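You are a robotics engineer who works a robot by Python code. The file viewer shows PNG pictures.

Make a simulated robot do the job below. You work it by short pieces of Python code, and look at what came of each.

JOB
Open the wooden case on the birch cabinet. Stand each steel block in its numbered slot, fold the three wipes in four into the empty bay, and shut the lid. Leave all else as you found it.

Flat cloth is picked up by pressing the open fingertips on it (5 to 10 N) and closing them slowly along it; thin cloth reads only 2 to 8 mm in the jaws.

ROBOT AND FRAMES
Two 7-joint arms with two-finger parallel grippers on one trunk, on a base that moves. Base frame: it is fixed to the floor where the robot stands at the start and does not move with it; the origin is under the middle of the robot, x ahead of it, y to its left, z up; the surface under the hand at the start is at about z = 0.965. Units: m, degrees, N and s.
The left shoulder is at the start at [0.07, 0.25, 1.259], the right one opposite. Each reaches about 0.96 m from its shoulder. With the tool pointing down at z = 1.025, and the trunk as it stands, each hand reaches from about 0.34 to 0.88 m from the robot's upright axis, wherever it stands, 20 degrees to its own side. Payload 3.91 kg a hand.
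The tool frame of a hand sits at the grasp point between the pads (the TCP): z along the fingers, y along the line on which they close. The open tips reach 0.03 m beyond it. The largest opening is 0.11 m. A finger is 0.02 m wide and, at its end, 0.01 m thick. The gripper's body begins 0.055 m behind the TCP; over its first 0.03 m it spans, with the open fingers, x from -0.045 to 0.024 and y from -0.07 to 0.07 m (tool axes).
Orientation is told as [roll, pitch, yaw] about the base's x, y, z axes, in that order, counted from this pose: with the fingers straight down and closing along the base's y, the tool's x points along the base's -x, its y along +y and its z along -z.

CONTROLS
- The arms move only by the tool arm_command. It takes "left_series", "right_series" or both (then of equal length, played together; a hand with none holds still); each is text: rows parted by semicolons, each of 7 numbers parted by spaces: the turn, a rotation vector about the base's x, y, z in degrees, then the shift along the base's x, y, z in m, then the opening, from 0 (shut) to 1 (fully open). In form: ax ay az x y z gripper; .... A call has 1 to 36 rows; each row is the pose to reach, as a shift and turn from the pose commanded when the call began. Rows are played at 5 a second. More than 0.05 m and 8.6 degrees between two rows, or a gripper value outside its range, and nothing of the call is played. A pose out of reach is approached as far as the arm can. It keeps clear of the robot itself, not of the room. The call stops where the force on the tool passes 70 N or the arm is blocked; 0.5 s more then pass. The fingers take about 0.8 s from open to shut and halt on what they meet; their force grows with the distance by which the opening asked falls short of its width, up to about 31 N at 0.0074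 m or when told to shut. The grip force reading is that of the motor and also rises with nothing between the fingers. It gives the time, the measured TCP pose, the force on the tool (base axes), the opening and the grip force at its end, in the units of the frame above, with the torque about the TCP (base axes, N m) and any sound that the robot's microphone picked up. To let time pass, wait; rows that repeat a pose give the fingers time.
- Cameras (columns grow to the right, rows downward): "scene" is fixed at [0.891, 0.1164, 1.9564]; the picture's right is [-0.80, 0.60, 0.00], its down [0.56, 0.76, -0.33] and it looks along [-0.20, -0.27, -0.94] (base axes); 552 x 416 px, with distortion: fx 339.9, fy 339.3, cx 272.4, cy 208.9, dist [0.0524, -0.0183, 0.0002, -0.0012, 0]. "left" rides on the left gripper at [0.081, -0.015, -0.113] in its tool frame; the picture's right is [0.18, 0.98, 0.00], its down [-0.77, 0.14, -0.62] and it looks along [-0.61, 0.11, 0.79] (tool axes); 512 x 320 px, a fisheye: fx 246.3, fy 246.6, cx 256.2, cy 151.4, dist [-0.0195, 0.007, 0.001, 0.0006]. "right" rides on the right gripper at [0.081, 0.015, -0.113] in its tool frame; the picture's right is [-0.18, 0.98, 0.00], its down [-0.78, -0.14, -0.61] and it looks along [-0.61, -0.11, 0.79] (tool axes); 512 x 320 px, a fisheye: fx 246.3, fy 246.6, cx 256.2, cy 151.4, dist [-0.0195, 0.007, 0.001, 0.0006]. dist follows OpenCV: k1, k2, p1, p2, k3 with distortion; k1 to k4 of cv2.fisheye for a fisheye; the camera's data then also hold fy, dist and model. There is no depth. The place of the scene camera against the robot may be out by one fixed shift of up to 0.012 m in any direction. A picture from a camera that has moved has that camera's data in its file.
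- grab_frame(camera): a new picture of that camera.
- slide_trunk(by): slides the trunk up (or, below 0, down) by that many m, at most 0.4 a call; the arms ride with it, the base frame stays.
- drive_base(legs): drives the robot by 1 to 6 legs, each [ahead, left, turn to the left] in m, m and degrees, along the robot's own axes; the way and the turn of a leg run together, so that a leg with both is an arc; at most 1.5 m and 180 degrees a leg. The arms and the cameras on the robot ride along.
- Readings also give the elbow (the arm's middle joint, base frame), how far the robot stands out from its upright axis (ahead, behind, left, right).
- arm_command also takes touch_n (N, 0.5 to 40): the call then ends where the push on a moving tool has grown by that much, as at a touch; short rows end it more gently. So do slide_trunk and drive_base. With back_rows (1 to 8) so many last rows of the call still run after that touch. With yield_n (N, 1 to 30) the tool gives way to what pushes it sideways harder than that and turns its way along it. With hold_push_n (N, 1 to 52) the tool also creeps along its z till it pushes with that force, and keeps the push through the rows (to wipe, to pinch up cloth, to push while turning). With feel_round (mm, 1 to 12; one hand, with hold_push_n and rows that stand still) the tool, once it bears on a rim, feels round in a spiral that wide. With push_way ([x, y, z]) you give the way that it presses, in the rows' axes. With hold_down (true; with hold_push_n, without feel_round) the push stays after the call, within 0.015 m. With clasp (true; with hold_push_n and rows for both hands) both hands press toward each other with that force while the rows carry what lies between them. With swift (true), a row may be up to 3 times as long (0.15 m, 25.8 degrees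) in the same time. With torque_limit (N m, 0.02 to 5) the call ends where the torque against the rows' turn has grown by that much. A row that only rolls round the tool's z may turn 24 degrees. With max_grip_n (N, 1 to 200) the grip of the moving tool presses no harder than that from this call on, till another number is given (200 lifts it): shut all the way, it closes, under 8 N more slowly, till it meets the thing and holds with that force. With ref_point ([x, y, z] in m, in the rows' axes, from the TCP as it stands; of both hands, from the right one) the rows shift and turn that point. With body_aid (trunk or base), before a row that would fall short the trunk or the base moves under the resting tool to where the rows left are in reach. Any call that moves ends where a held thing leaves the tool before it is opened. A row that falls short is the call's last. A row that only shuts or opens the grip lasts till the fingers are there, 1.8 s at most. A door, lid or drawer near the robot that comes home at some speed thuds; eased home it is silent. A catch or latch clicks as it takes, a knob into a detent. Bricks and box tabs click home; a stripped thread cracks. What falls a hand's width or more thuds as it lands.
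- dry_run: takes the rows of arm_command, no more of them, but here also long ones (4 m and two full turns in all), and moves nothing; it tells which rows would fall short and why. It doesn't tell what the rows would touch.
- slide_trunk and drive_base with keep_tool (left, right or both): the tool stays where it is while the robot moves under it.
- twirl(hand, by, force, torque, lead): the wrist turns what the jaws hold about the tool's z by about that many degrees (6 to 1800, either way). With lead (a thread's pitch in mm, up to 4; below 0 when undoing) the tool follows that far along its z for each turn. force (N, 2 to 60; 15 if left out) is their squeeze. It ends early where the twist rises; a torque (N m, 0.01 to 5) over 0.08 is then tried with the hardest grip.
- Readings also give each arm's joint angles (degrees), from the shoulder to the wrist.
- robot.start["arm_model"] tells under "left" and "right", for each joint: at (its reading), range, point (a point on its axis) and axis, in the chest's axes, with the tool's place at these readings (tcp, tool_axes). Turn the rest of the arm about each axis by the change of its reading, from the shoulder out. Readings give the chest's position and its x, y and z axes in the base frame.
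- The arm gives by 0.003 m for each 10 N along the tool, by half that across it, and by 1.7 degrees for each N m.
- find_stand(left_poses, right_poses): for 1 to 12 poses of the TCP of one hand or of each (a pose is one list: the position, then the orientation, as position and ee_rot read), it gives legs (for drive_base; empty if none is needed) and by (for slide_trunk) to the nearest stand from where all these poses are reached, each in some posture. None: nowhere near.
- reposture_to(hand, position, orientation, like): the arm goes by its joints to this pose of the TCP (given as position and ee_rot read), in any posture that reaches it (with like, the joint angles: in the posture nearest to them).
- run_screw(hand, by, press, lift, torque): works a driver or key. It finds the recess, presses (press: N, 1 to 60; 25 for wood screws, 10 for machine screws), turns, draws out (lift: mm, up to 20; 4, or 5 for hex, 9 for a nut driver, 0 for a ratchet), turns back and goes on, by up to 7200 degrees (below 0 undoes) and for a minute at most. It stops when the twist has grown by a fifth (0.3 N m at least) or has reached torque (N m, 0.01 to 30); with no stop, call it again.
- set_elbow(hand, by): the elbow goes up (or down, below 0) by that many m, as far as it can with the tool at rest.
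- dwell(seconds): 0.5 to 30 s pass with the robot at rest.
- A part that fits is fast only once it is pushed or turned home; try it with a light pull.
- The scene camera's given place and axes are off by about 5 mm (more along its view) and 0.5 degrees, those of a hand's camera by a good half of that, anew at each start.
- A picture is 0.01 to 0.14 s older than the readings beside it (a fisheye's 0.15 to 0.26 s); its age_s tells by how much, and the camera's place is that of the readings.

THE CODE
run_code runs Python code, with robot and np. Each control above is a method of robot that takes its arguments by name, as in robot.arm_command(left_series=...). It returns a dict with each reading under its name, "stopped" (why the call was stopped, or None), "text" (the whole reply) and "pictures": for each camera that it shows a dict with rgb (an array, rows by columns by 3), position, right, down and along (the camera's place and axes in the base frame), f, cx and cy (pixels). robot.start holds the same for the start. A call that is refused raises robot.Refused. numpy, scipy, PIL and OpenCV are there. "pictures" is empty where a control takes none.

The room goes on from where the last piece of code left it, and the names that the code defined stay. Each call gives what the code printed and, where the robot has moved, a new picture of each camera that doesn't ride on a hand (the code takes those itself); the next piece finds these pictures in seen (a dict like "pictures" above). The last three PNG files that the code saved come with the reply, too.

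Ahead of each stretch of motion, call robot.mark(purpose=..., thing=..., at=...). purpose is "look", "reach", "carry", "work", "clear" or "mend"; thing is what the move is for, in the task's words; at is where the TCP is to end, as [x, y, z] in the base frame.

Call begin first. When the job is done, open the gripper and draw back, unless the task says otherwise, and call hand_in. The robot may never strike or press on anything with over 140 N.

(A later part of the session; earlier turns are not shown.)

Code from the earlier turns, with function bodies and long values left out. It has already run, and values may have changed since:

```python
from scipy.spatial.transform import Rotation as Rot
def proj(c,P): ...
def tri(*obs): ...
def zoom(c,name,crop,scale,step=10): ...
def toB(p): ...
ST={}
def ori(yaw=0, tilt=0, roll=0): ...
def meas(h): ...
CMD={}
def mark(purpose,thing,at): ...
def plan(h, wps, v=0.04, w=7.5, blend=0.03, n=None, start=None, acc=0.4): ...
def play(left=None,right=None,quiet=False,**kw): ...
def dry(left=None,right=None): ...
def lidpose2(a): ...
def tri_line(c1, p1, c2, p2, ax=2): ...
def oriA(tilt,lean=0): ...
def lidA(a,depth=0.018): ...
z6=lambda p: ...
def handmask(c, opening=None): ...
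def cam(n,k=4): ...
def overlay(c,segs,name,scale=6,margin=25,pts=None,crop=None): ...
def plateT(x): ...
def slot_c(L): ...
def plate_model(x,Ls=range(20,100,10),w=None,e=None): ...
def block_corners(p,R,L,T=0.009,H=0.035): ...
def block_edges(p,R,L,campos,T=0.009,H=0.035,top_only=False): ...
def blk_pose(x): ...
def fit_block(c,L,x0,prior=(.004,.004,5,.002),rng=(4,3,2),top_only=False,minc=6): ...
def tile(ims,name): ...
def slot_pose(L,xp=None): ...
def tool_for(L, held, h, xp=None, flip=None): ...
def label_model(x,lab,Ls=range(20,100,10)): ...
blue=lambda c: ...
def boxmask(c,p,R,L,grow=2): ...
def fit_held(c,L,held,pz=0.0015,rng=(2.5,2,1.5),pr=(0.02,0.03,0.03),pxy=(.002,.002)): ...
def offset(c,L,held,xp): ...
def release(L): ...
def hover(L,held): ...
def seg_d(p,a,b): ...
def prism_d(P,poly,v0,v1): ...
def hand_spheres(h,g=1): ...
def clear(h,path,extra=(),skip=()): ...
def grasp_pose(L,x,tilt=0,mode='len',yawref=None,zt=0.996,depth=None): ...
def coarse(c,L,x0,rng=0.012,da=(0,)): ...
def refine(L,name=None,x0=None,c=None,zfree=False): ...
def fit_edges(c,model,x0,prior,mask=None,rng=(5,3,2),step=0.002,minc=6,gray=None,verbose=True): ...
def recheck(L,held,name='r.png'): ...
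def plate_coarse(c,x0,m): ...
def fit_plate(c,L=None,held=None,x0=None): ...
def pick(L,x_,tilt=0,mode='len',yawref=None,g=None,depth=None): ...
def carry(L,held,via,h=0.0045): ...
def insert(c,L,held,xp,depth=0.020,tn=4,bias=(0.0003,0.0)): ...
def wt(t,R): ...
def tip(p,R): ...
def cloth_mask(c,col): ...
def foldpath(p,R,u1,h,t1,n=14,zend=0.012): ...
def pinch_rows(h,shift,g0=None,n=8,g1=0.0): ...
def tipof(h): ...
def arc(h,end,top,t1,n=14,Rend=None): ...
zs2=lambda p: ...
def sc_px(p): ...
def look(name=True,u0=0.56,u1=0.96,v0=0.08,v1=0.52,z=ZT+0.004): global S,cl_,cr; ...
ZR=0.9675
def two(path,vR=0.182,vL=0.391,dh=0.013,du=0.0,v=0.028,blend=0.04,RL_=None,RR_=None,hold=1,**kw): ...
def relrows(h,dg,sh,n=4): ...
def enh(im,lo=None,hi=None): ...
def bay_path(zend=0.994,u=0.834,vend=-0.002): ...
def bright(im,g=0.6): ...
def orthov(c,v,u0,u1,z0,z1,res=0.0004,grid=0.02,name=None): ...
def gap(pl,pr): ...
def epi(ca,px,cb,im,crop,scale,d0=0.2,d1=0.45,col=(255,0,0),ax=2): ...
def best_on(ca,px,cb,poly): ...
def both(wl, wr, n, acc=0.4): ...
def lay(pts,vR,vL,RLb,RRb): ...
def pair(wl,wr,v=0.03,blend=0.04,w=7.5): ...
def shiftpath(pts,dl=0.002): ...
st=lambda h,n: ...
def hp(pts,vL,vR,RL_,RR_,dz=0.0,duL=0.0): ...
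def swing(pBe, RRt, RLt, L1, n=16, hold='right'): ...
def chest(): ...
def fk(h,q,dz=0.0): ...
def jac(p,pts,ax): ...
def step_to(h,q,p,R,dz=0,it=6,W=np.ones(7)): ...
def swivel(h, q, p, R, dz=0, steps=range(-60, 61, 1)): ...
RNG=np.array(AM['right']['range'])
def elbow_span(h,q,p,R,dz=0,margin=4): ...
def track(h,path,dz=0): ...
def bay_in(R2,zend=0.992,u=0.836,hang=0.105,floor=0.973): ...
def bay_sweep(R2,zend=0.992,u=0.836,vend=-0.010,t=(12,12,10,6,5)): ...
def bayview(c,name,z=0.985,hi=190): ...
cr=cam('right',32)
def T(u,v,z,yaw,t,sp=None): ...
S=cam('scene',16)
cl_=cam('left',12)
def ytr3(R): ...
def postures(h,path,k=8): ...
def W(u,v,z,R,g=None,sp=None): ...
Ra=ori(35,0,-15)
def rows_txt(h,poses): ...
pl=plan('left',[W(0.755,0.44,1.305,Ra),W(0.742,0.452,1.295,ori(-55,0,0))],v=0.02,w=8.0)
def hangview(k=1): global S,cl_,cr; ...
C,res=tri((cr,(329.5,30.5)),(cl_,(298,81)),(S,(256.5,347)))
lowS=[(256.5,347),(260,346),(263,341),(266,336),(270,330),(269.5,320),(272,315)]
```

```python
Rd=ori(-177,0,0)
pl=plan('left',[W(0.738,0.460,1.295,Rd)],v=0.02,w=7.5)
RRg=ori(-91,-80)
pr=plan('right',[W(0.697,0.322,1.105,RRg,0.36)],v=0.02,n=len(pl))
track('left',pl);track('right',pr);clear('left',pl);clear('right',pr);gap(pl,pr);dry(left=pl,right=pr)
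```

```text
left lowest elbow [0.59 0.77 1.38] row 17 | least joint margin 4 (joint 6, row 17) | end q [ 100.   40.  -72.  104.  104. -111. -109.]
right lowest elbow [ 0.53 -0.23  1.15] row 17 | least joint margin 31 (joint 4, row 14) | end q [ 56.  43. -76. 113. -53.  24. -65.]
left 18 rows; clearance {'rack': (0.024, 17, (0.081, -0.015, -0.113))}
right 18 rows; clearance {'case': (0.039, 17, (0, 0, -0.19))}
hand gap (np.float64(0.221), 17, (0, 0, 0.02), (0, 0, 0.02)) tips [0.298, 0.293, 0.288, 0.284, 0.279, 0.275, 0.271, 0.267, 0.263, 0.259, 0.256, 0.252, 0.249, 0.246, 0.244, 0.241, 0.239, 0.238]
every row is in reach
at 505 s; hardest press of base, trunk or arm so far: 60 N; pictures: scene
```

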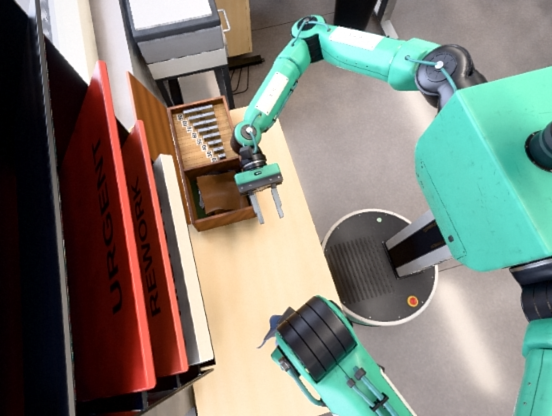

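```python
mark('reach','blue wipe: second corner',pr[-1][0])
play(left=pl,right=pr)
def hangview(k=1):
    global S,cr,cl_
    for _ in range(k): cam('scene',6)
    S=cam('scene',3);cr=cam('right',3);cl_=cam('left',3)
    zoom(S,'s.png',(240,250,350,360),8,10);zoom(cr,'r.png',(180,0,350,170),7,10);zoom(cl_,'l.png',(200,20,370,160),7,20)
hangview(3)
```

```text
left p [0.7382 0.4603 1.322 ] ytr [-176.9   -0.2    0.2] F [-0.4  0.4 -0.6] T [-0.05 -0.04  0.04] open 0.0019 gf 31.6 q [108.0, 41.6, -83.2, 104.6, 107.9, -104.0, -110.6] elb [0.57 0.78 1.42]
right p [0.6974 0.2919 1.1063] ytr [-92.3 -80.4  -1.9] F [-0.1  0.2 -0.1] T [-0.01 -0.01 -0.04] open 0.0391 gf 0.0 q [54.3, 42.4, -74.1, 112.5, -52.3, 25.9, -66.7] elb [ 0.52 -0.23  1.14]
  t 509.3 stopped None ["left joints allow a turn about the tool's z of: [60.0, -310.0]", "right joints allow a turn about the tool's z of: [340.0, -120.0]", 'hardest press of base, trunk or arm so far: 60 N', 'stops so far: 2']
at 510 s; hardest press of base, trunk or arm so far: 60 N; pictures: scene, s.png, r.png, l.png
```

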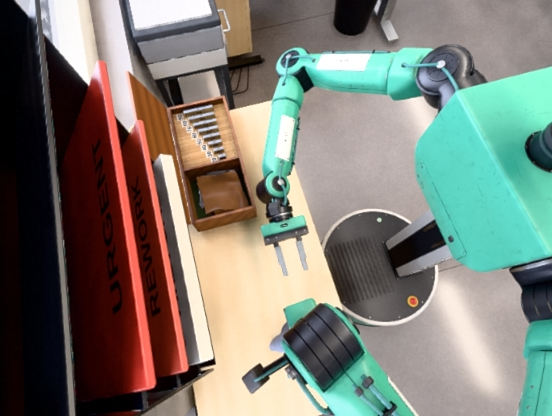

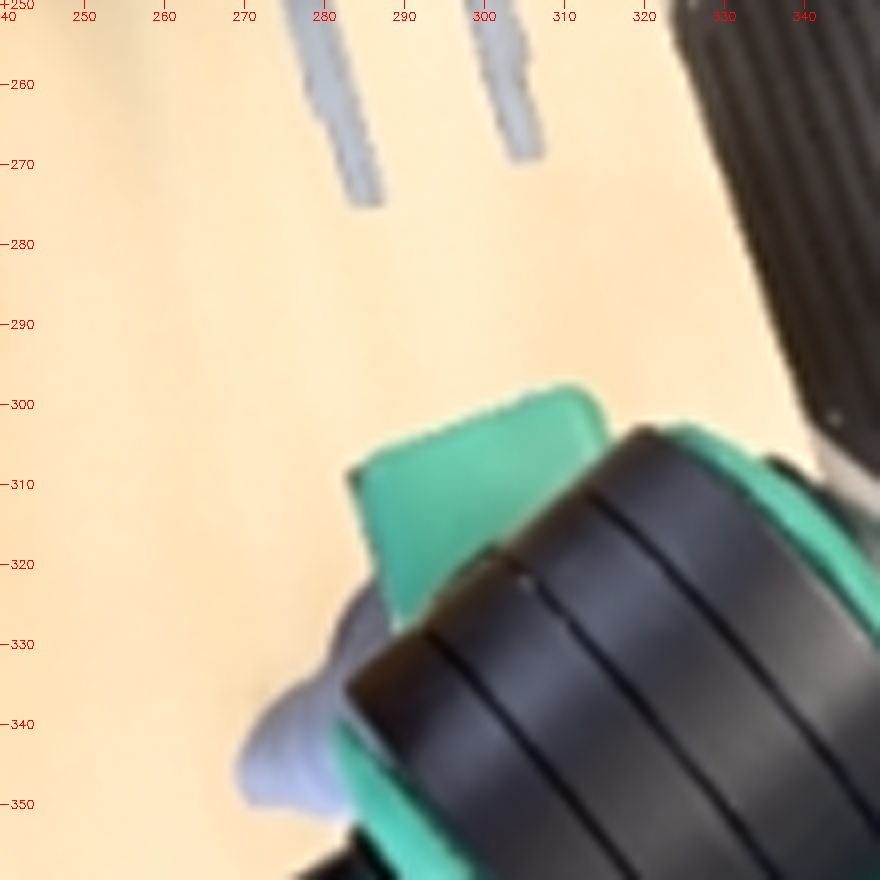

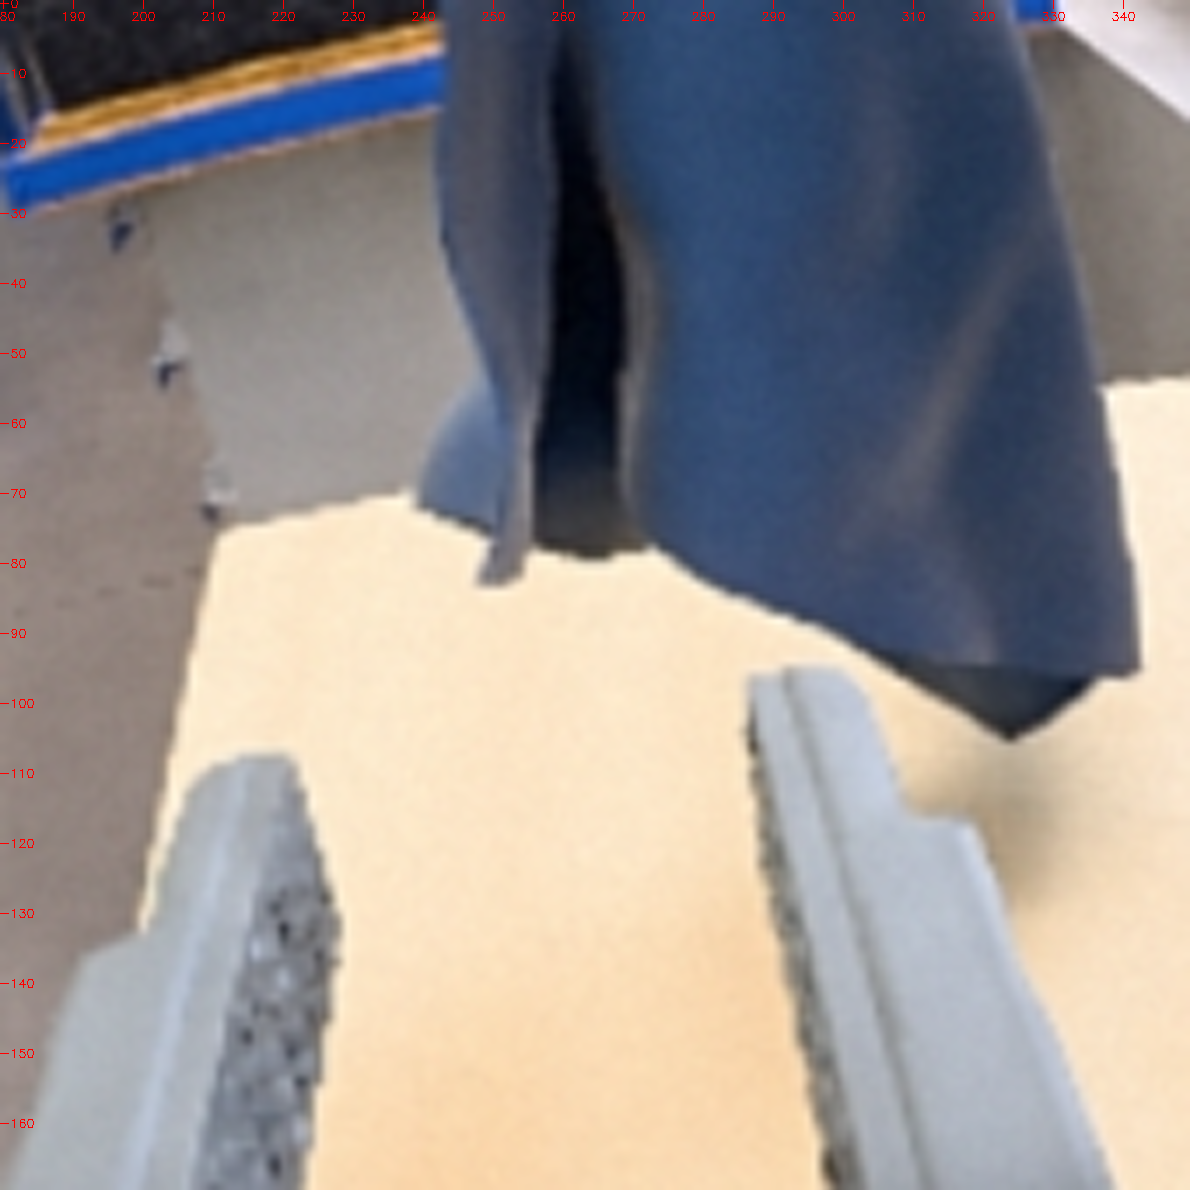

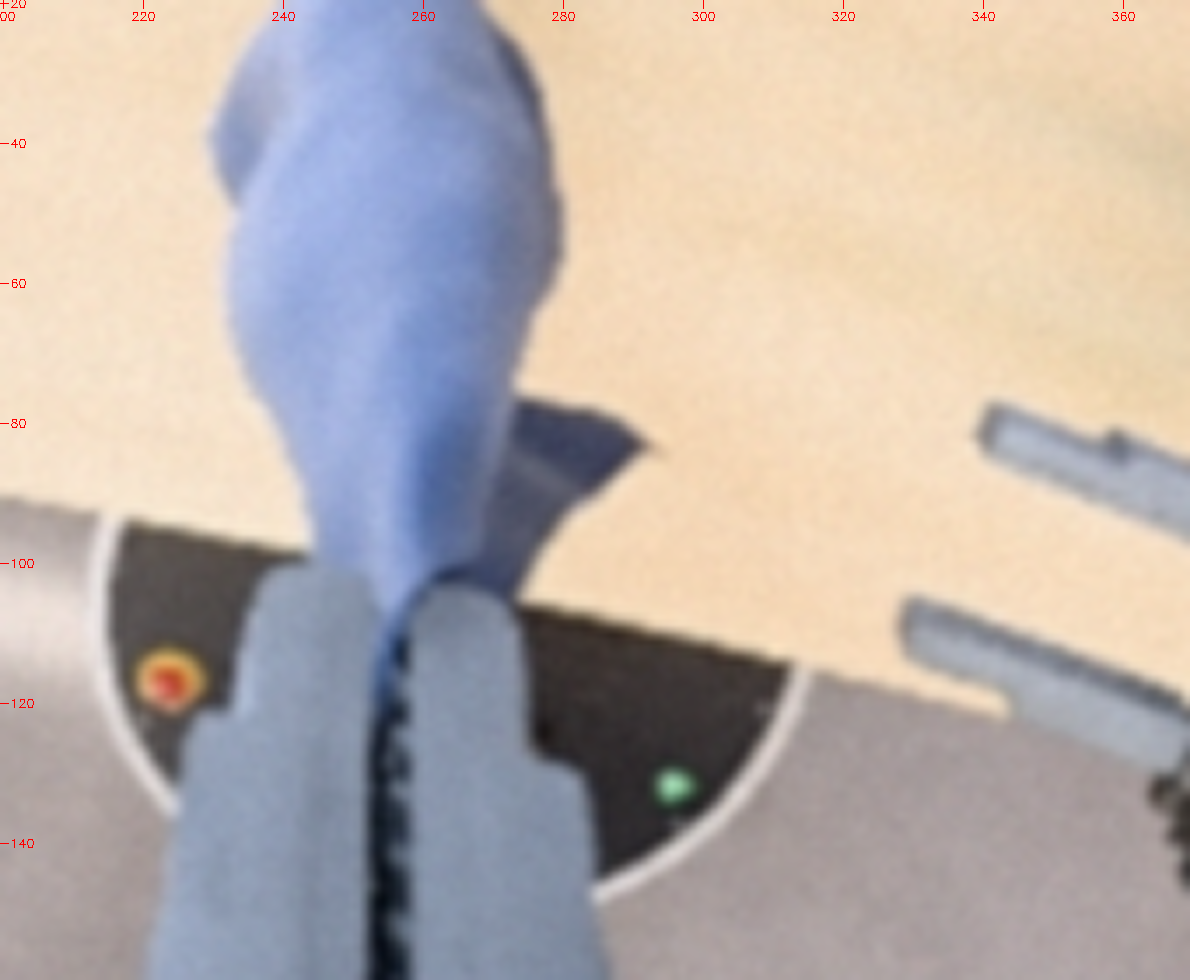

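```python
C,res=tri((cr,(247.5,83)),(cl_,(294,84)));p,R=meas('right');print(C,res,'tool',(R.T@(C-p)).round(4))
for s in (-1,1):
    P=p+R@np.array([0,s*(ST['right_opening']/2+0.004),0.03]);print(s,P.round(4),proj(cl_,P).round(1))
for px in [(285,78),(273,76)]: print('low',best_on(cl_,px,cr,[(247.5,83),(254,82),(256,78),(256,60)]))
for px in [(281,92),(274,104)]: print('side',best_on(cl_,px,cr,[(247.5,83),(251,70),(251,60),(243,35),(243,0)]))
```

```text
[0.6902 0.3884 1.0855] [0.0007, 0.0007] tool [-0.0045 -0.0077  0.0986]
-1 [0.674  0.3217 1.1014] [331.7 108.3]
1 [0.7211 0.3213 1.1012] [342.9  82. ]
low (array([0.694 , 0.4029, 1.077 ]), 0.0)
low (array([0.6889, 0.4201, 1.0667]), 0.0001)
side (array([0.698 , 0.4167, 1.1466]), 0.0001)
side (array([0.6924, 0.423 , 1.1567]), 0.0078)
at 510 s; hardest press of base, trunk or arm so far: 60 N; pictures: none, as the robot has not moved
```

```python
RRg=ori(-93,-81)
pg=C+RRg@np.array([0.006,0.003,-0.007])
pr=plan('right',[(pg-0.04*RRg[:,2],RRg,0.30),(pg,RRg,0.28,0.014)],v=0.02,blend=0.015)
track('right',pr);clear('right',pr)
mark('reach','blue wipe: second corner',pg)
play(right=pr)
cr0=cr
cr=cam('right',2);cl_=cam('left',2)
zoom(cr,'r.png',(180,0,350,170),7,10);zoom(cl_,'l.png',(230,40,350,130),10,10);
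```

```text
right lowest elbow [ 0.55 -0.2   1.15] row 2 | least joint margin 31 (joint 4, row 0) | end q [ 61.  31. -86. 109. -61.  11. -57.]
right 7 rows; clearance {'case': (0.039, 1, (0, 0, -0.19))}
right p [0.6938 0.3818 1.0892] ytr [-94.6 -81.2  -1.9] F [-0.2 -0.2  0.1] T [-0.03 -0.01 -0.06] open 0.0322 gf 0.1 q [59.6, 31.2, -84.5, 108.6, -60.5, 13.0, -58.3] elb [ 0.58 -0.16  1.14]
  t 513.0 stopped None ["right joints allow a turn about the tool's z of: [350.0, -120.0]", 'hardest press of base, trunk or arm so far: 60 N', 'stops so far: 2']
at 513 s; hardest press of base, trunk or arm so far: 60 N; pictures: scene, r.png, l.png
```

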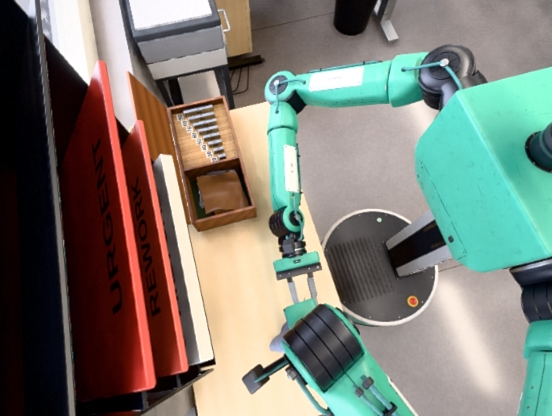

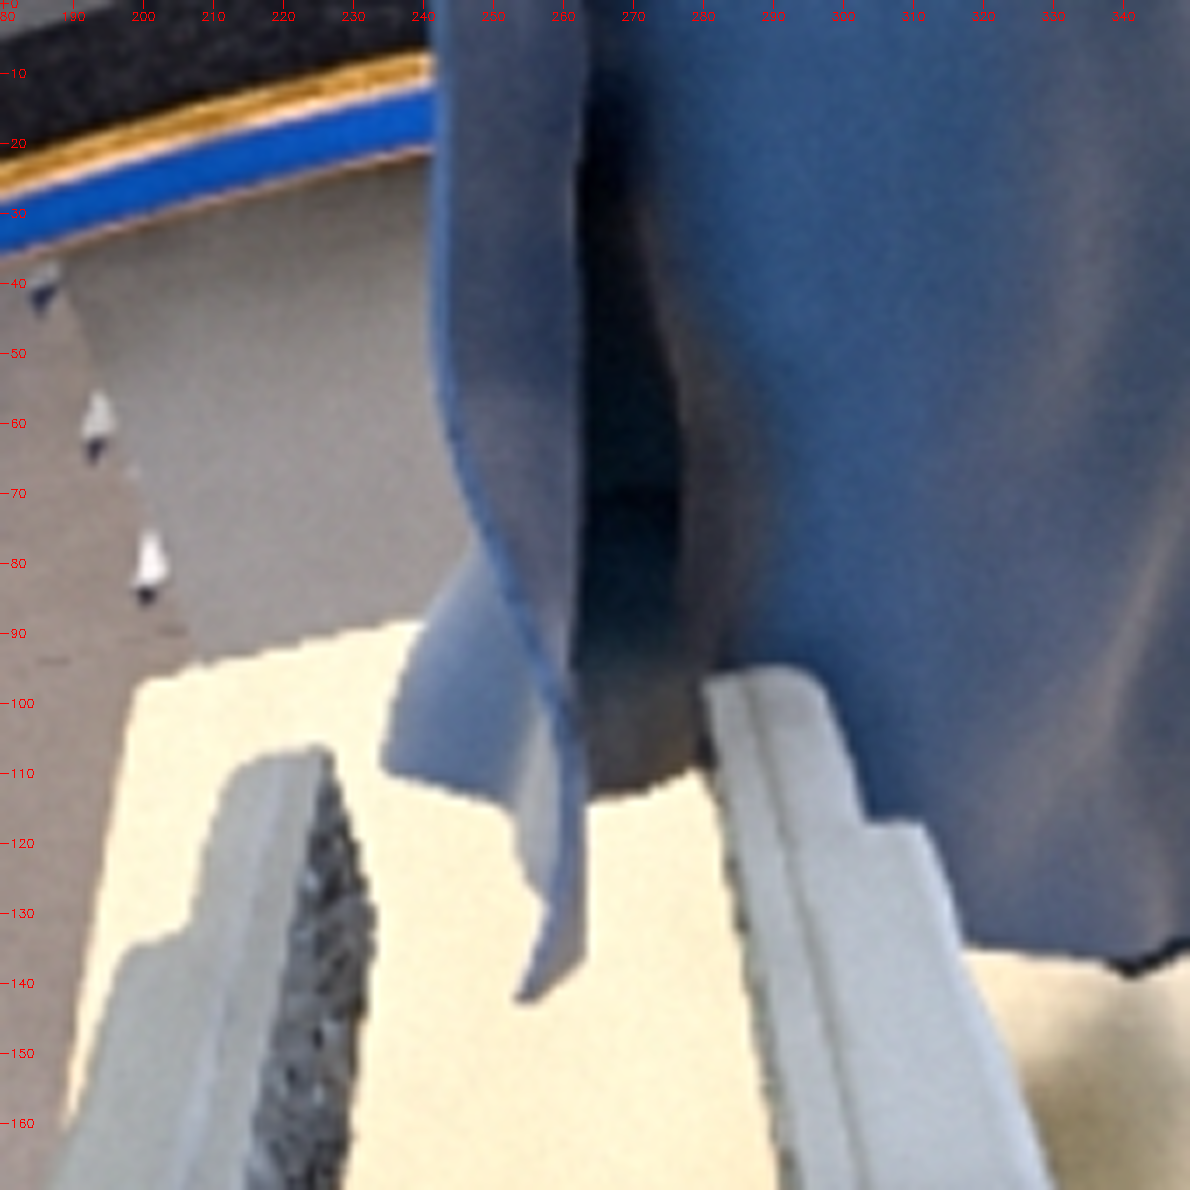

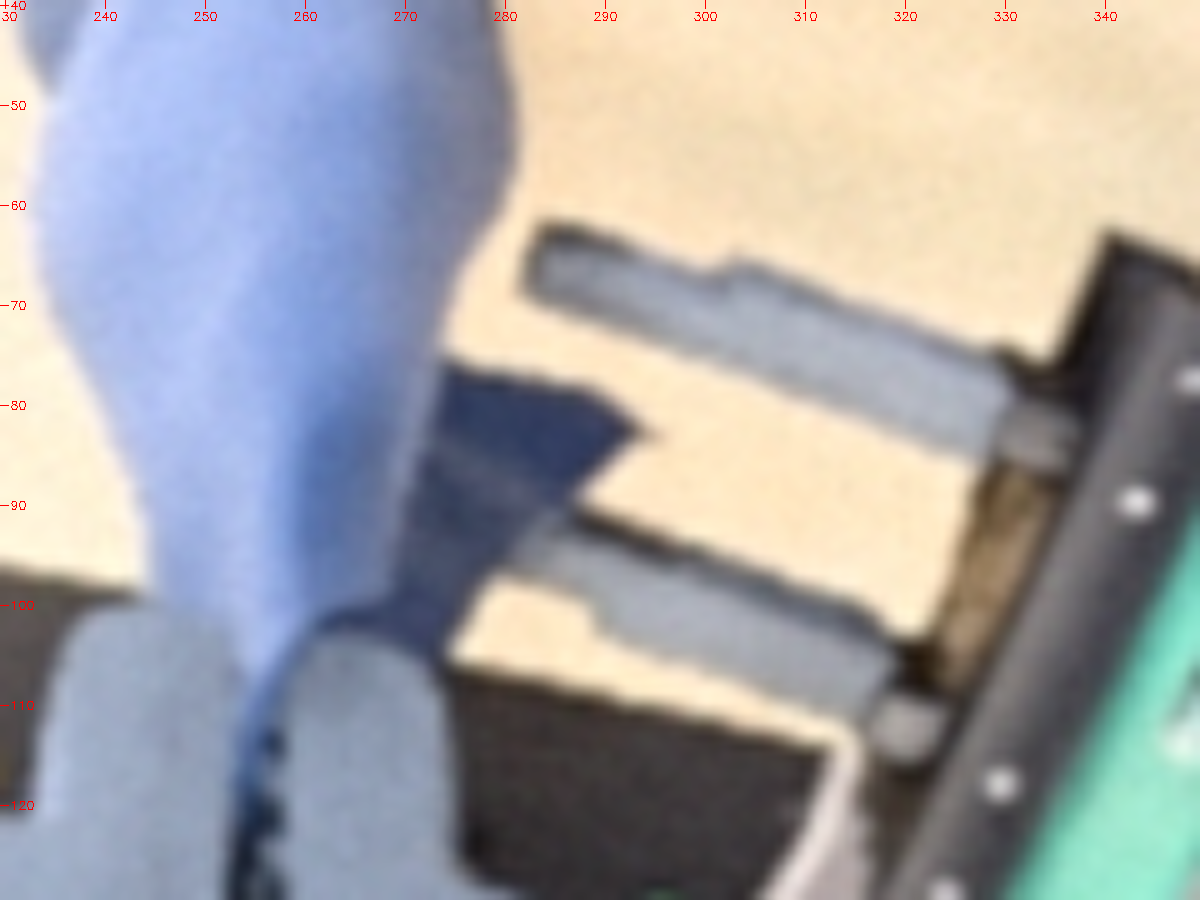

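```python
sh=RRg@np.array([0,0.002,0.002])
play(right=pinch_rows('right',sh,n=4)+pinch_rows('right',sh,n=4)[-1:])
cr=cam('right',2);zoom(cr,'r.png',(180,0,350,170),6,10)
print('grab distance',np.linalg.norm(tipof('left')-tipof('right')))
RLb=ori(-92,24);RRb=ori(-90,-18)
pl,pr=swing([0.80,0.395,1.228],wt(42,RRb),wt(42,RLb),0.200,n=20,hold='left')
track('left',pl);track('right',pr);clear('left',pl);clear('right',pr);gap(pl,pr)
print(max(np.degrees(Rot.from_matrix(b[1]@a[1].T).magnitude()) for P in (pl,pr) for a,b in zip(P,P[1:])))
dry(left=pl,right=pr)
```

```text
right p [0.6951 0.3834 1.0888] ytr [-93.8 -81.1  -1.2] F [ 0.3 -0.1  0. ] T [-0.03 -0.    0.01] open 0.0022 gf 5.3 q [59.8, 30.9, -84.6, 108.2, -60.6, 13.1, -58.2] elb [ 0.58 -0.16  1.14]
  t 519.4 stopped None ["right joints allow a turn about the tool's z of: [350.0, -120.0]", 'hardest press of base, trunk or arm so far: 60 N', 'stops so far: 2']
grab distance 0.21657004067467223
left lowest elbow [0.54 0.83 1.34] row 19 | least joint margin 11 (joint 6, row 0) | end q [ 95.  51. -85. 124.  66. -61. -21.]
right lowest elbow [ 0.59 -0.16  1.17] row 0 | least joint margin -19 (joint 3, row 19) | end q [ 158.   -5. -166.  123.  -37.  -13.  -44.]
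left 20 rows; clearance {'rack': (0.024, 0, (0.081, -0.015, -0.113))}
right 20 rows; clearance {}
hand gap (np.float64(0.131), 19, (-0.045, 0, -0.11), (0.081, 0.015, -0.113)) tips [0.214, 0.209, 0.205, 0.199, 0.194, 0.191, 0.191, 0.192, 0.191, 0.192, 0.191, 0.192, 0.192, 0.192, 0.193, 0.195, 0.197, 0.197, 0.199, 0.2]
4.727210251426191
every row is in reach
at 519 s; hardest press of base, trunk or arm so far: 60 N; pictures: scene, r.png
```

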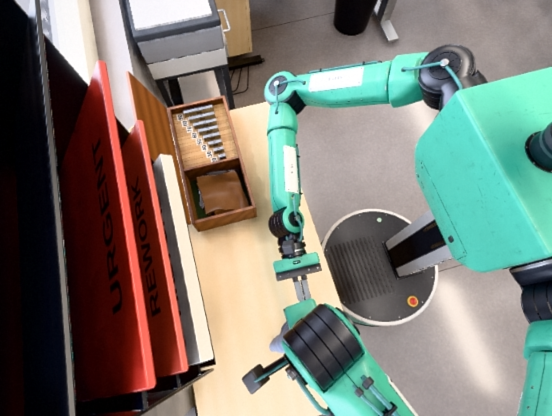

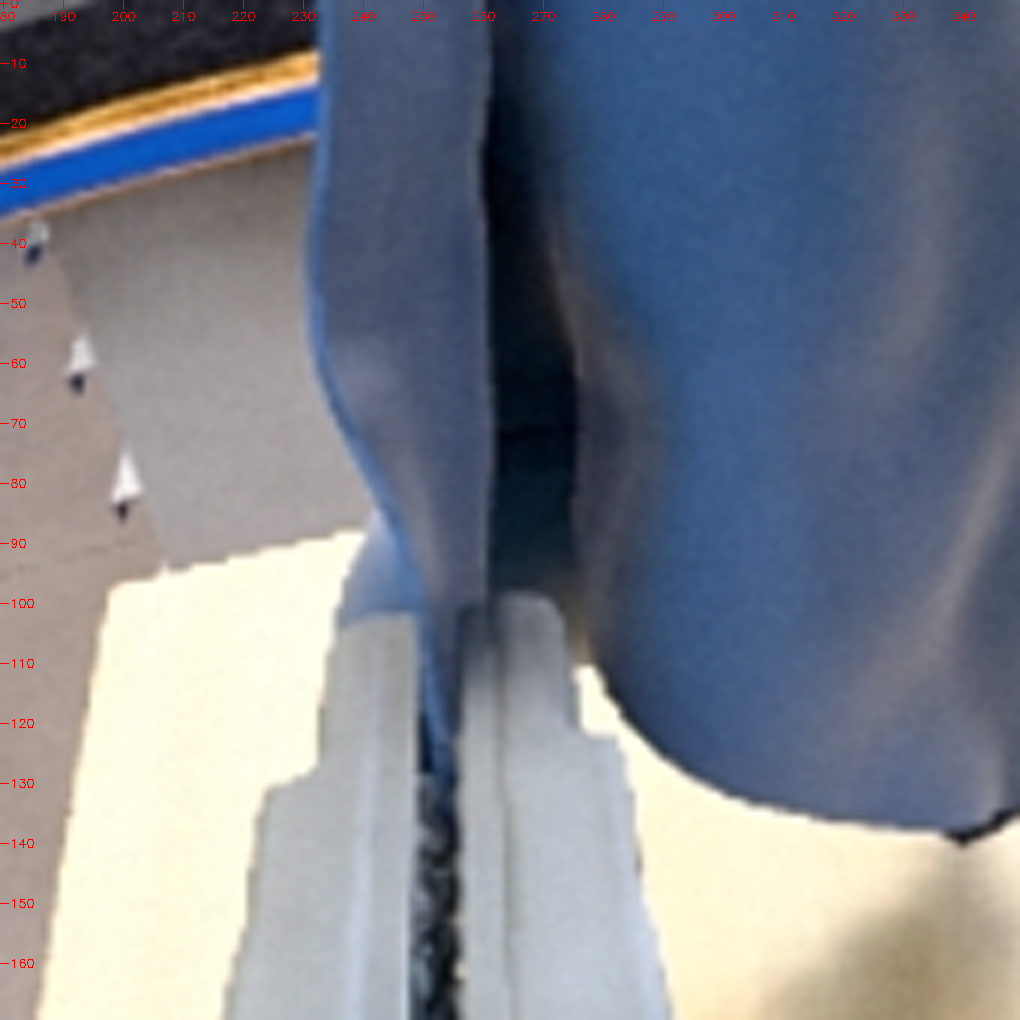

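```python
def laypath(pl,pr,RLb,RRb,pts,vR,vL):
    wl,wr=lay(pts,vR,vL,RLb,RRb)
    n=max(len(plan('left',wl,0.022,7.5,0.04,start=pl[-1])),len(plan('right',wr,0.022,7.5,0.04,start=pr[-1])))
    return plan('left',wl,0.022,7.5,0.04,n=n,start=pl[-1]),plan('right',wr,0.022,7.5,0.04,n=n,start=pr[-1])
def qtrace(h,path,k=5):
    q=np.array(ST[h+'_joint angles'],float);p0,R0m,_,_=fk(h,q);pm,Rm_=meas(h);off=p0-pm;Ro=Rm_.T@R0m
    for i,(p,R,_) in enumerate(path):
        q=step_to(h,q,p+off,R@Ro,it=3)
        if i%k==0 or i==len(path)-1: print('   ',i,q.round(0),fk(h,q)[2][3].round(2))
for tr,t0 in ((-18,25),(-5,25),(0,35)):
    RRb=ori(-90,tr)
    pl,pr=swing([0.79,0.395,1.228],wt(t0,RRb),wt(t0,RLb),0.200,n=18,hold='left')
    l2,r2=laypath(pl,pr,RLb,RRb,[(0.845,0.255,42),(0.835,0.222,42),(0.79,0.172,40),(0.70,0.085,32),(0.632,0.025,27)],0.186,0.396)
    print(tr,t0);qtrace('right',pr+r2);clear('left',l2);clear('right',r2)
```

```text
-18 25
    0 [ 64.  32. -88. 110. -62.  11. -54.] [ 0.59 -0.17  1.17]
    5 [ 103.   37. -117.  117.  -67.    7.  -33.] [ 0.59 -0.2   1.38]
    10 [ 125.   37. -129.  119.  -70.   19.  -25.] [ 0.55 -0.2   1.5 ]
    15 [ 137.   31. -134.  116.  -73.   33.  -22.] [ 0.52 -0.16  1.57]
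    20 [ 141.   24. -144.  117. -116.   24.   13.] [ 0.52 -0.12  1.59]
    25 [ 129.   30. -139.  126. -135.   36.   26.] [ 0.56 -0.16  1.53]
    30 [ 119.   31. -139.  134. -144.   43.   34.] [ 0.58 -0.16  1.47]
    35 [ 107.   31. -139.  139. -153.   51.   40.] [ 0.61 -0.16  1.41]
left 18 rows; clearance {'rack': (0.039, 2, (0.022, 0.07, -0.057))}
right 18 rows; clearance {'rack': (0.04, 2, (-0.043, 0.07, -0.057))}
-5 25
    0 [ 65.  32. -89. 110. -62.  10. -54.] [ 0.59 -0.17  1.17]
    5 [ 112.   33. -126.  118.  -64.    3.  -30.] [ 0.6  -0.17  1.44]
    10 [ 135.   26. -139.  119.  -63.   16.  -23.] [ 0.54 -0.13  1.57]
    15 [ 147.   16. -143.  114.  -64.   32.  -20.] [ 0.5  -0.07  1.63]
    20 [ 154.   -5. -161.  116. -115.   12.   37.] [0.47 0.07 1.67]
    25 [ 142.    4. -153.  125. -131.   30.   47.] [0.53 0.01 1.62]
    30 [ 133.    5. -150.  133. -137.   39.   54.] [0.58 0.   1.58]
    35 [ 121.    4. -149.  138. -143.   49.   62.] [0.62 0.01 1.51]
left 18 rows; clearance {'rack': (0.039, 2, (0.022, 0.07, -0.057))}
right 18 rows; clearance {'rack': (0.046, 2, (-0.043, 0.07, -0.057))}
0 35
    0 [ 66.  32. -90. 110. -63.  10. -53.] [ 0.59 -0.17  1.18]
    5 [ 120.   26. -136.  120.  -55.   -7.  -34.] [ 0.59 -0.13  1.49]
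    10 [ 147.   11. -153.  122.  -46.   -2.  -32.] [ 0.5  -0.04  1.64]
    15 [ 160.   -9. -160.  119.  -43.    8.  -28.] [0.43 0.1  1.68]
    20 [ 158.  -23. -170.  115.  -42.   -1.  -24.] [0.43 0.19 1.65]
    25 [ 155.  -37. -174.  124.  -34.  -17.  -20.] [0.43 0.28 1.6 ]
    30 [ 151.  -45. -171.  131.  -29.  -24.  -19.] [0.43 0.32 1.56]
    35 [ 146.  -53. -167.  136.  -21.  -31.  -18.] [0.42 0.35 1.5 ]
left 18 rows; clearance {'rack': (0.041, 2, (0.022, 0.07, -0.057))}
right 18 rows; clearance {'rack': (0.05, 2, (0.022, 0.07, -0.057))}
at 519 s; hardest press of base, trunk or arm so far: 60 N; pictures: none, as the robot has not moved
```

```python
def fam(h,p,R,seed,k=6):
    out=sorted(swivel(h,np.array(seed,float),p,R,0),key=lambda a:-a[0][2])
    ok=[(np.minimum(qq-RNG[:,0],RNG[:,1]-qq).min(),e,qq) for e,qq in out];ok=[o for o in ok if o[0]>0 and o[1][2]>1.05]
    for m,e,qq in ok[::max(1,len(ok)//k)]: print('   margin %.0f'%m,e.round(2),qq.round(0))
RRb=ori(-90,-10)
for u,h_,t in [(0.79,0.26,25),(0.845,0.255,42),(0.632,0.025,27)]:
    R=wt(t,RRb);print(u,h_,t);fam('right',tip([u,0.186,ZR+h_],R),R,[90,35,-95,115,-90,60,-10])
```

```text
0.79 0.26 25
   margin 1 [ 0.49 -0.07  1.64] [ 148.   17. -146.  114.  -62.   30.  -25.]
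   margin 14 [ 0.52 -0.14  1.58] [ 138.   27. -133.  114.  -77.   44.  -17.]
   margin 30 [ 0.55 -0.18  1.5 ] [ 125.   35. -115.  114.  -88.   59.  -14.]
   margin 30 [ 0.58 -0.2   1.42] [109.  39. -96. 114. -96.  73. -15.]
   margin 29 [ 0.6  -0.2   1.35] [  94.   38.  -78.  114. -103.   86.  -17.]
   margin 16 [ 0.61 -0.17  1.26] [  79.   33.  -59.  114. -111.   99.  -21.]
   margin 2 [ 0.62 -0.12  1.18] [  66.   24.  -42.  114. -122.  113.  -28.]
0.845 0.255 42
   margin 0 [ 0.52 -0.07  1.62] [ 143.   16. -147.  115. -109.   27.   14.]
   margin 21 [ 0.55 -0.16  1.53] [ 129.   31. -126.  115. -112.   47.    2.]
   margin 29 [ 0.58 -0.2   1.42] [ 109.   38. -103.  115. -117.   64.   -8.]
   margin 29 [ 0.6  -0.2   1.32] [  90.   38.  -80.  115. -123.   79.  -16.]
   margin 22 [ 0.6  -0.17  1.21] [  71.   32.  -56.  115. -133.   93.  -28.]
   margin 9 [ 0.6  -0.09  1.12] [  56.   19.  -36.  115. -147.  106.  -43.]
0.632 0.025 27
   margin 1 [ 0.63 -0.06  1.48] [ 117.   14. -146.  138. -148.   50.   55.]
   margin 6 [ 0.63 -0.13  1.42] [ 108.   25. -136.  138. -144.   58.   40.]
   margin 6 [ 0.61 -0.18  1.34] [  96.   34. -124.  138. -142.   67.   27.]
   margin 6 [ 0.59 -0.21  1.27] [  83.   39. -111.  138. -142.   74.   17.]
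   margin 6 [ 0.56 -0.22  1.2 ] [  68.   42.  -96.  138. -144.   82.    7.]
   margin 6 [ 0.52 -0.22  1.13] [  53.   41.  -80.  138. -146.   89.   -3.]
   margin 6 [ 0.48 -0.2   1.07] [  39.   38.  -65.  138. -150.   96.  -14.]
at 519 s; hardest press of base, trunk or arm so far: 60 N; pictures: none, as the robot has not moved
```

```python
RLb=ori(-92,24);RRb=ori(-90,-12)
pl,pr=swing([0.79,0.395,1.228],wt(26,RRb),wt(26,RLb),0.202,n=17,hold='left')
clear('left',pl);clear('right',pr);gap(pl,pr);dry(left=pl,right=pr)
mark('work','blue wipe: spread it between the hands',pr[-1][0])
play(left=pl,right=pr)
def hang2(k=1):
    global S,cr,cl_
    for _ in range(k): cam('scene',6)
    S=cam('scene',3);cr=cam('right',2);cl_=cam('left',2)
    zoom(S,'s.png',(190,180,330,350),6,20);zoom(cr,'r.png',(120,0,400,200),5,20);zoom(cl_,'l.png',(120,0,400,200),5,20)
hang2(1)
```

```text
left 17 rows; clearance {'rack': (0.024, 0, (0.081, -0.015, -0.113))}
right 17 rows; clearance {'rack': (0.058, 16, (-0.022, 0.075, -0.09))}
hand gap (np.float64(0.116), 16, (-0.045, 0, -0.11), (0.081, 0.015, -0.113)) tips [0.214, 0.209, 0.203, 0.197, 0.194, 0.193, 0.193, 0.193, 0.193, 0.193, 0.194, 0.195, 0.196, 0.198, 0.199, 0.201, 0.202]
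every row is in reach
left p [0.7778 0.4082 1.2491] ytr [-102.7   20.7   27.9] F [-0.4  0.1 -0.2] T [ 0.04 -0.04  0.01] open 0.0019 gf 31.4 q [99.4, 49.4, -86.8, 117.0, 86.5, -64.8, -26.6] elb [0.55 0.82 1.36]
right p [0.7774 0.1861 1.2515] ytr [-84.7 -11.1  26.4] F [-0.1  0.4  0.3] T [-0.07  0.02 -0.04] open 0.0022 gf 6.1 q [134.2, 30.7, -126.8, 115.2, -83.1, 47.0, -13.7] elb [ 0.53 -0.16  1.55]
  t 523.3 stopped None ["left joints allow a turn about the tool's z of: [140.0, -200.0]", "right joints allow a turn about the tool's z of: [190.0, -150.0]", 'hardest press of base, trunk or arm so far: 60 N', 'stops so far: 2']
at 524 s; hardest press of base, trunk or arm so far: 60 N; pictures: scene, s.png, r.png, l.png
```

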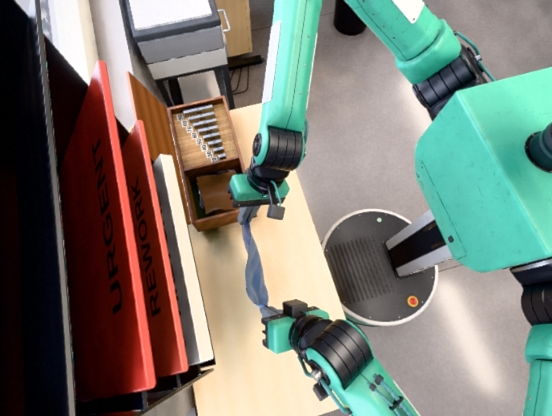

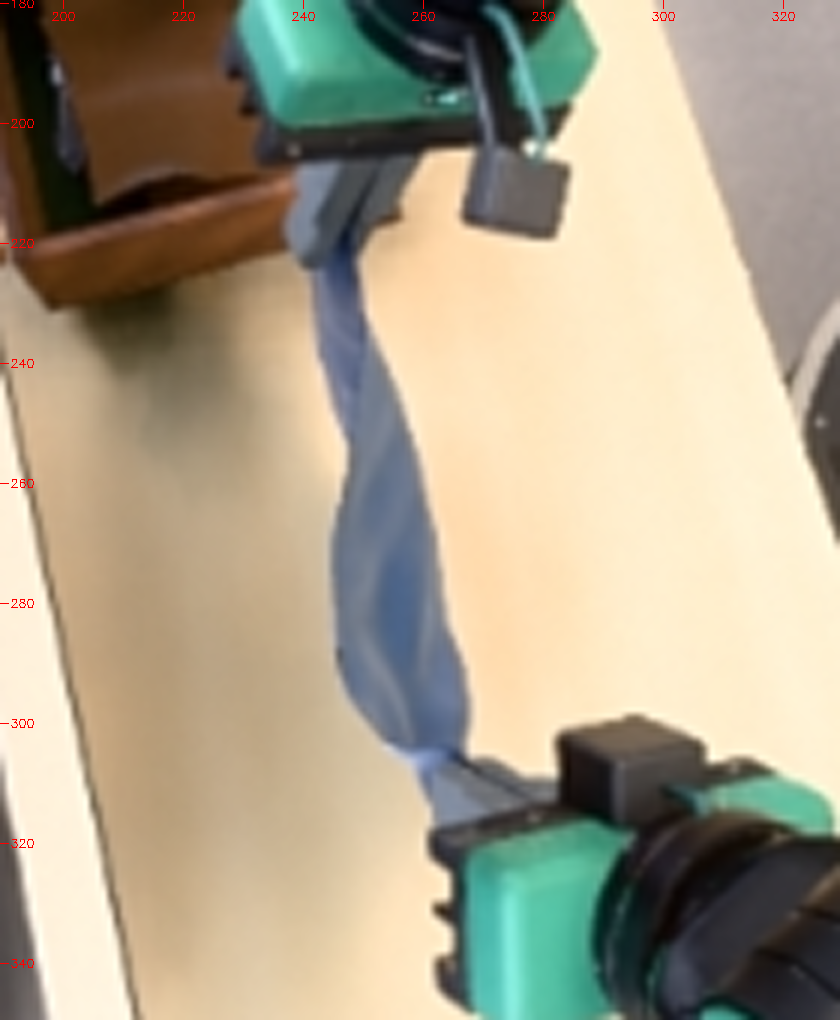

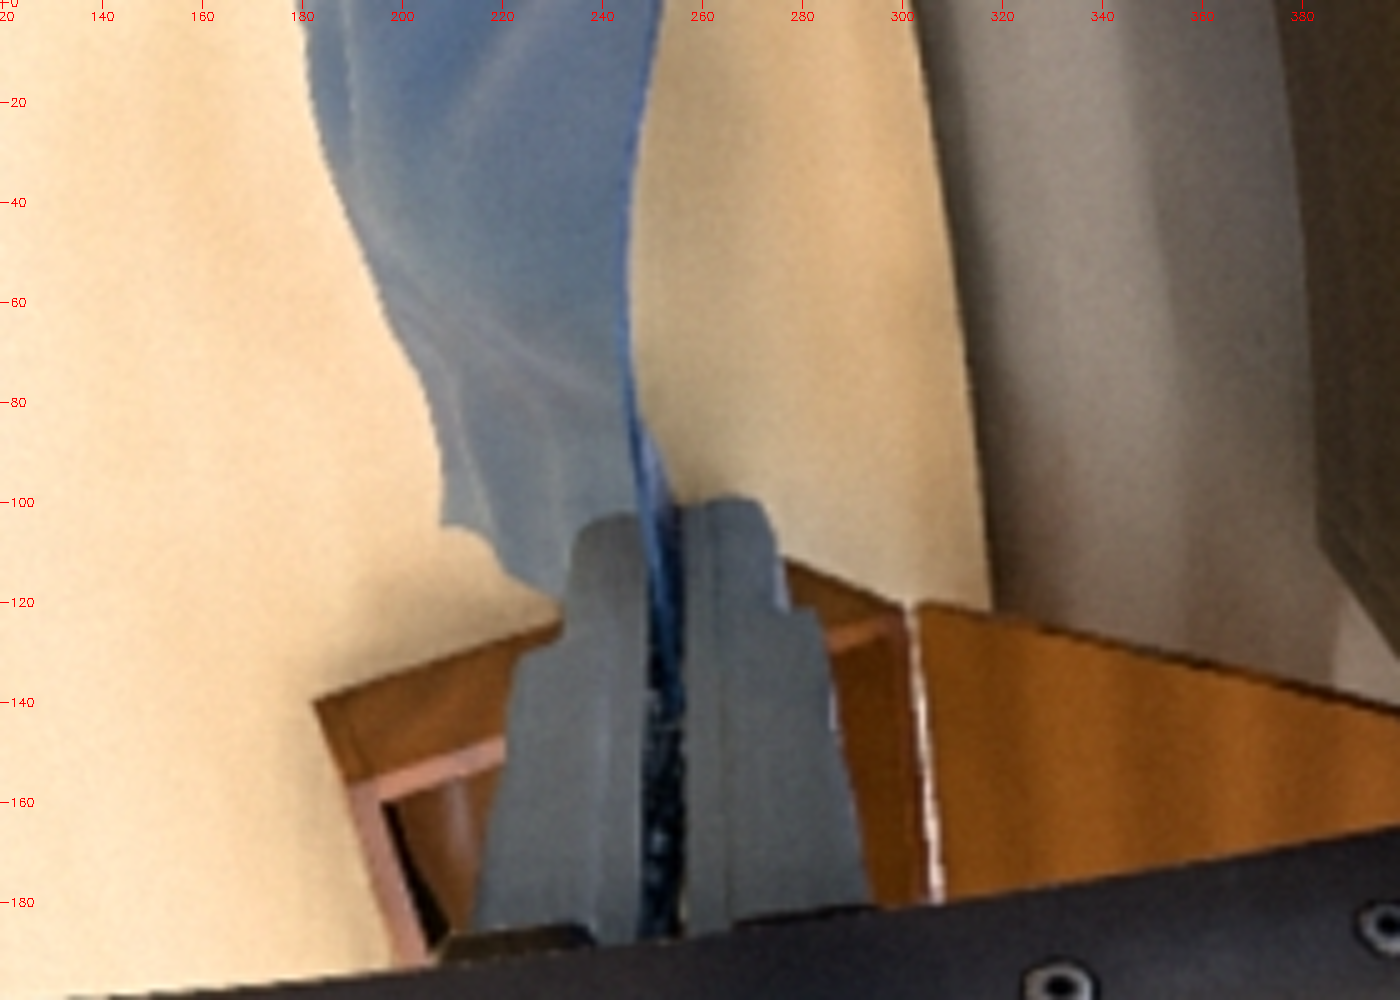

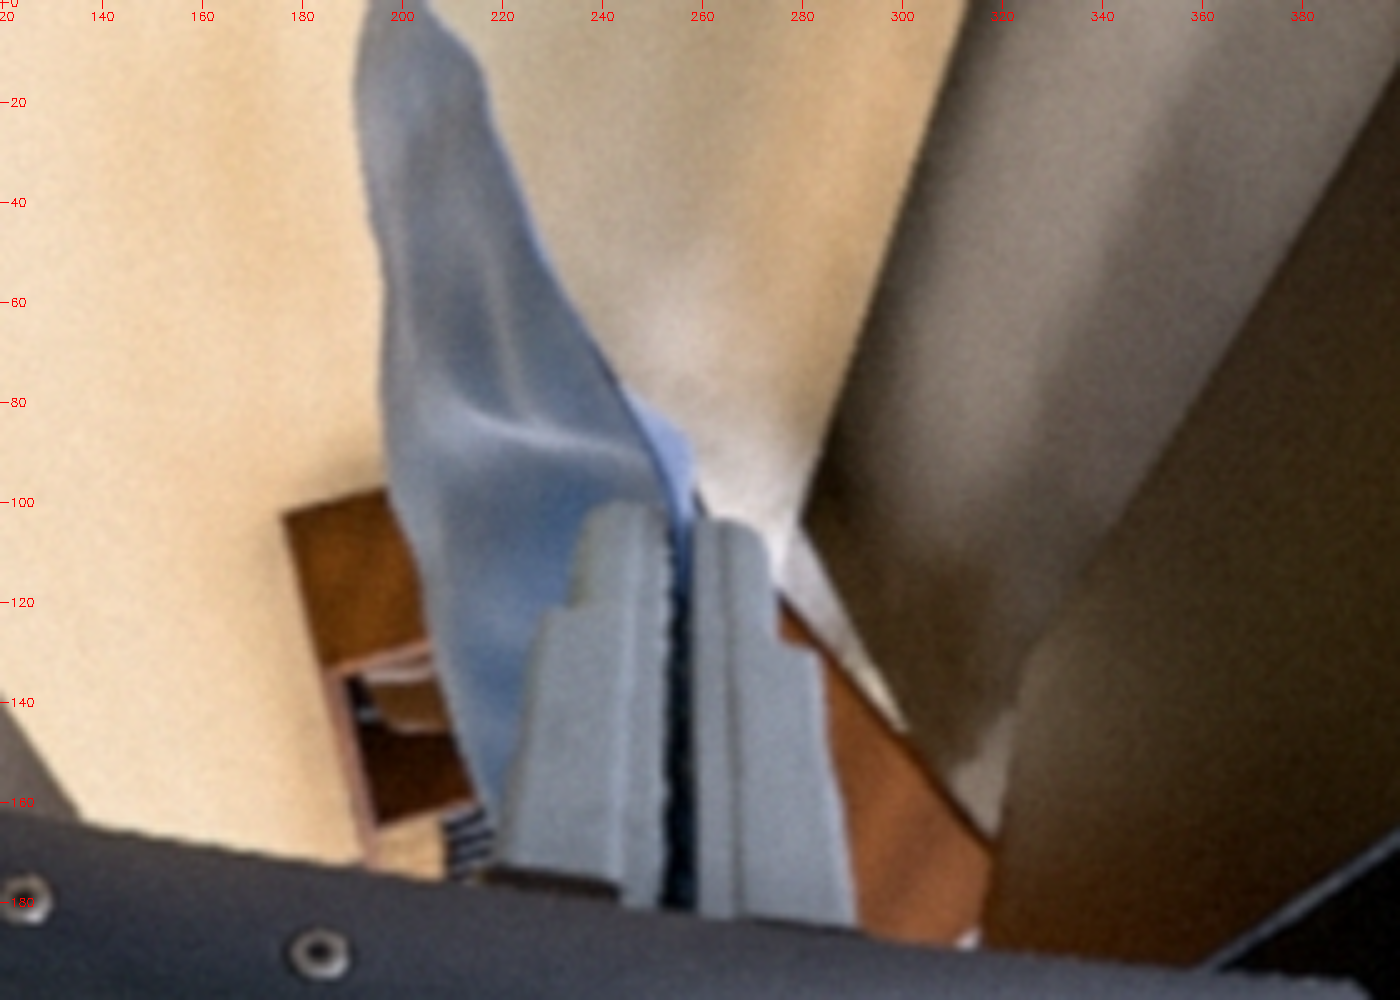

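```python
vR,vL=0.203,0.418
wl,wr=lay([(0.848,0.252,42)],vR,vL,RLb,RRb)
pl,pr=pair(wl,wr,v=0.012,w=3)
clear('left',pl);clear('right',pr);gap(pl,pr);dry(left=pl,right=pr)
mark('work','blue wipe: lay it flat',pr[-1][0])
play(left=pl,right=pr)
hang2(1)
```

```text
left 7 rows; clearance {'rack': (0.03, 6, (0.022, 0.07, -0.057))}
right 7 rows; clearance {'rack': (0.034, 6, (-0.043, 0.07, -0.057))}
hand gap (np.float64(0.117), 0, (-0.045, 0, -0.11), (0.081, 0.015, -0.113)) tips [0.203, 0.205, 0.207, 0.21, 0.212, 0.214, 0.215]
every row is in reach
left p [0.8291 0.431  1.2328] ytr [-108.1   16.3   44.4] F [-0.7 -0.6  0.1] T [ 0.05 -0.02  0.04] open 0.0019 gf 30.6 q [94.8, 52.3, -88.2, 116.7, 67.7, -54.5, -28.5] elb [0.53 0.83 1.34]
right p [0.8283 0.1962 1.2376] ytr [-81.8  -9.1  42.4] F [0.1 0.  0. ] T [0.03 0.03 0.05] open 0.0022 gf 5.1 q [128.4, 29.1, -126.8, 114.8, -112.5, 44.8, 3.6] elb [ 0.56 -0.15  1.53]
  t 525.8 stopped None ["left joints allow a turn about the tool's z of: [150.0, -210.0]", "right joints allow a turn about the tool's z of: [230.0, -190.0]", 'hardest press of base, trunk or arm so far: 60 N', 'stops so far: 2']
at 528 s; hardest press of base, trunk or arm so far: 60 N; pictures: scene, s.png, r.png, l.png
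```

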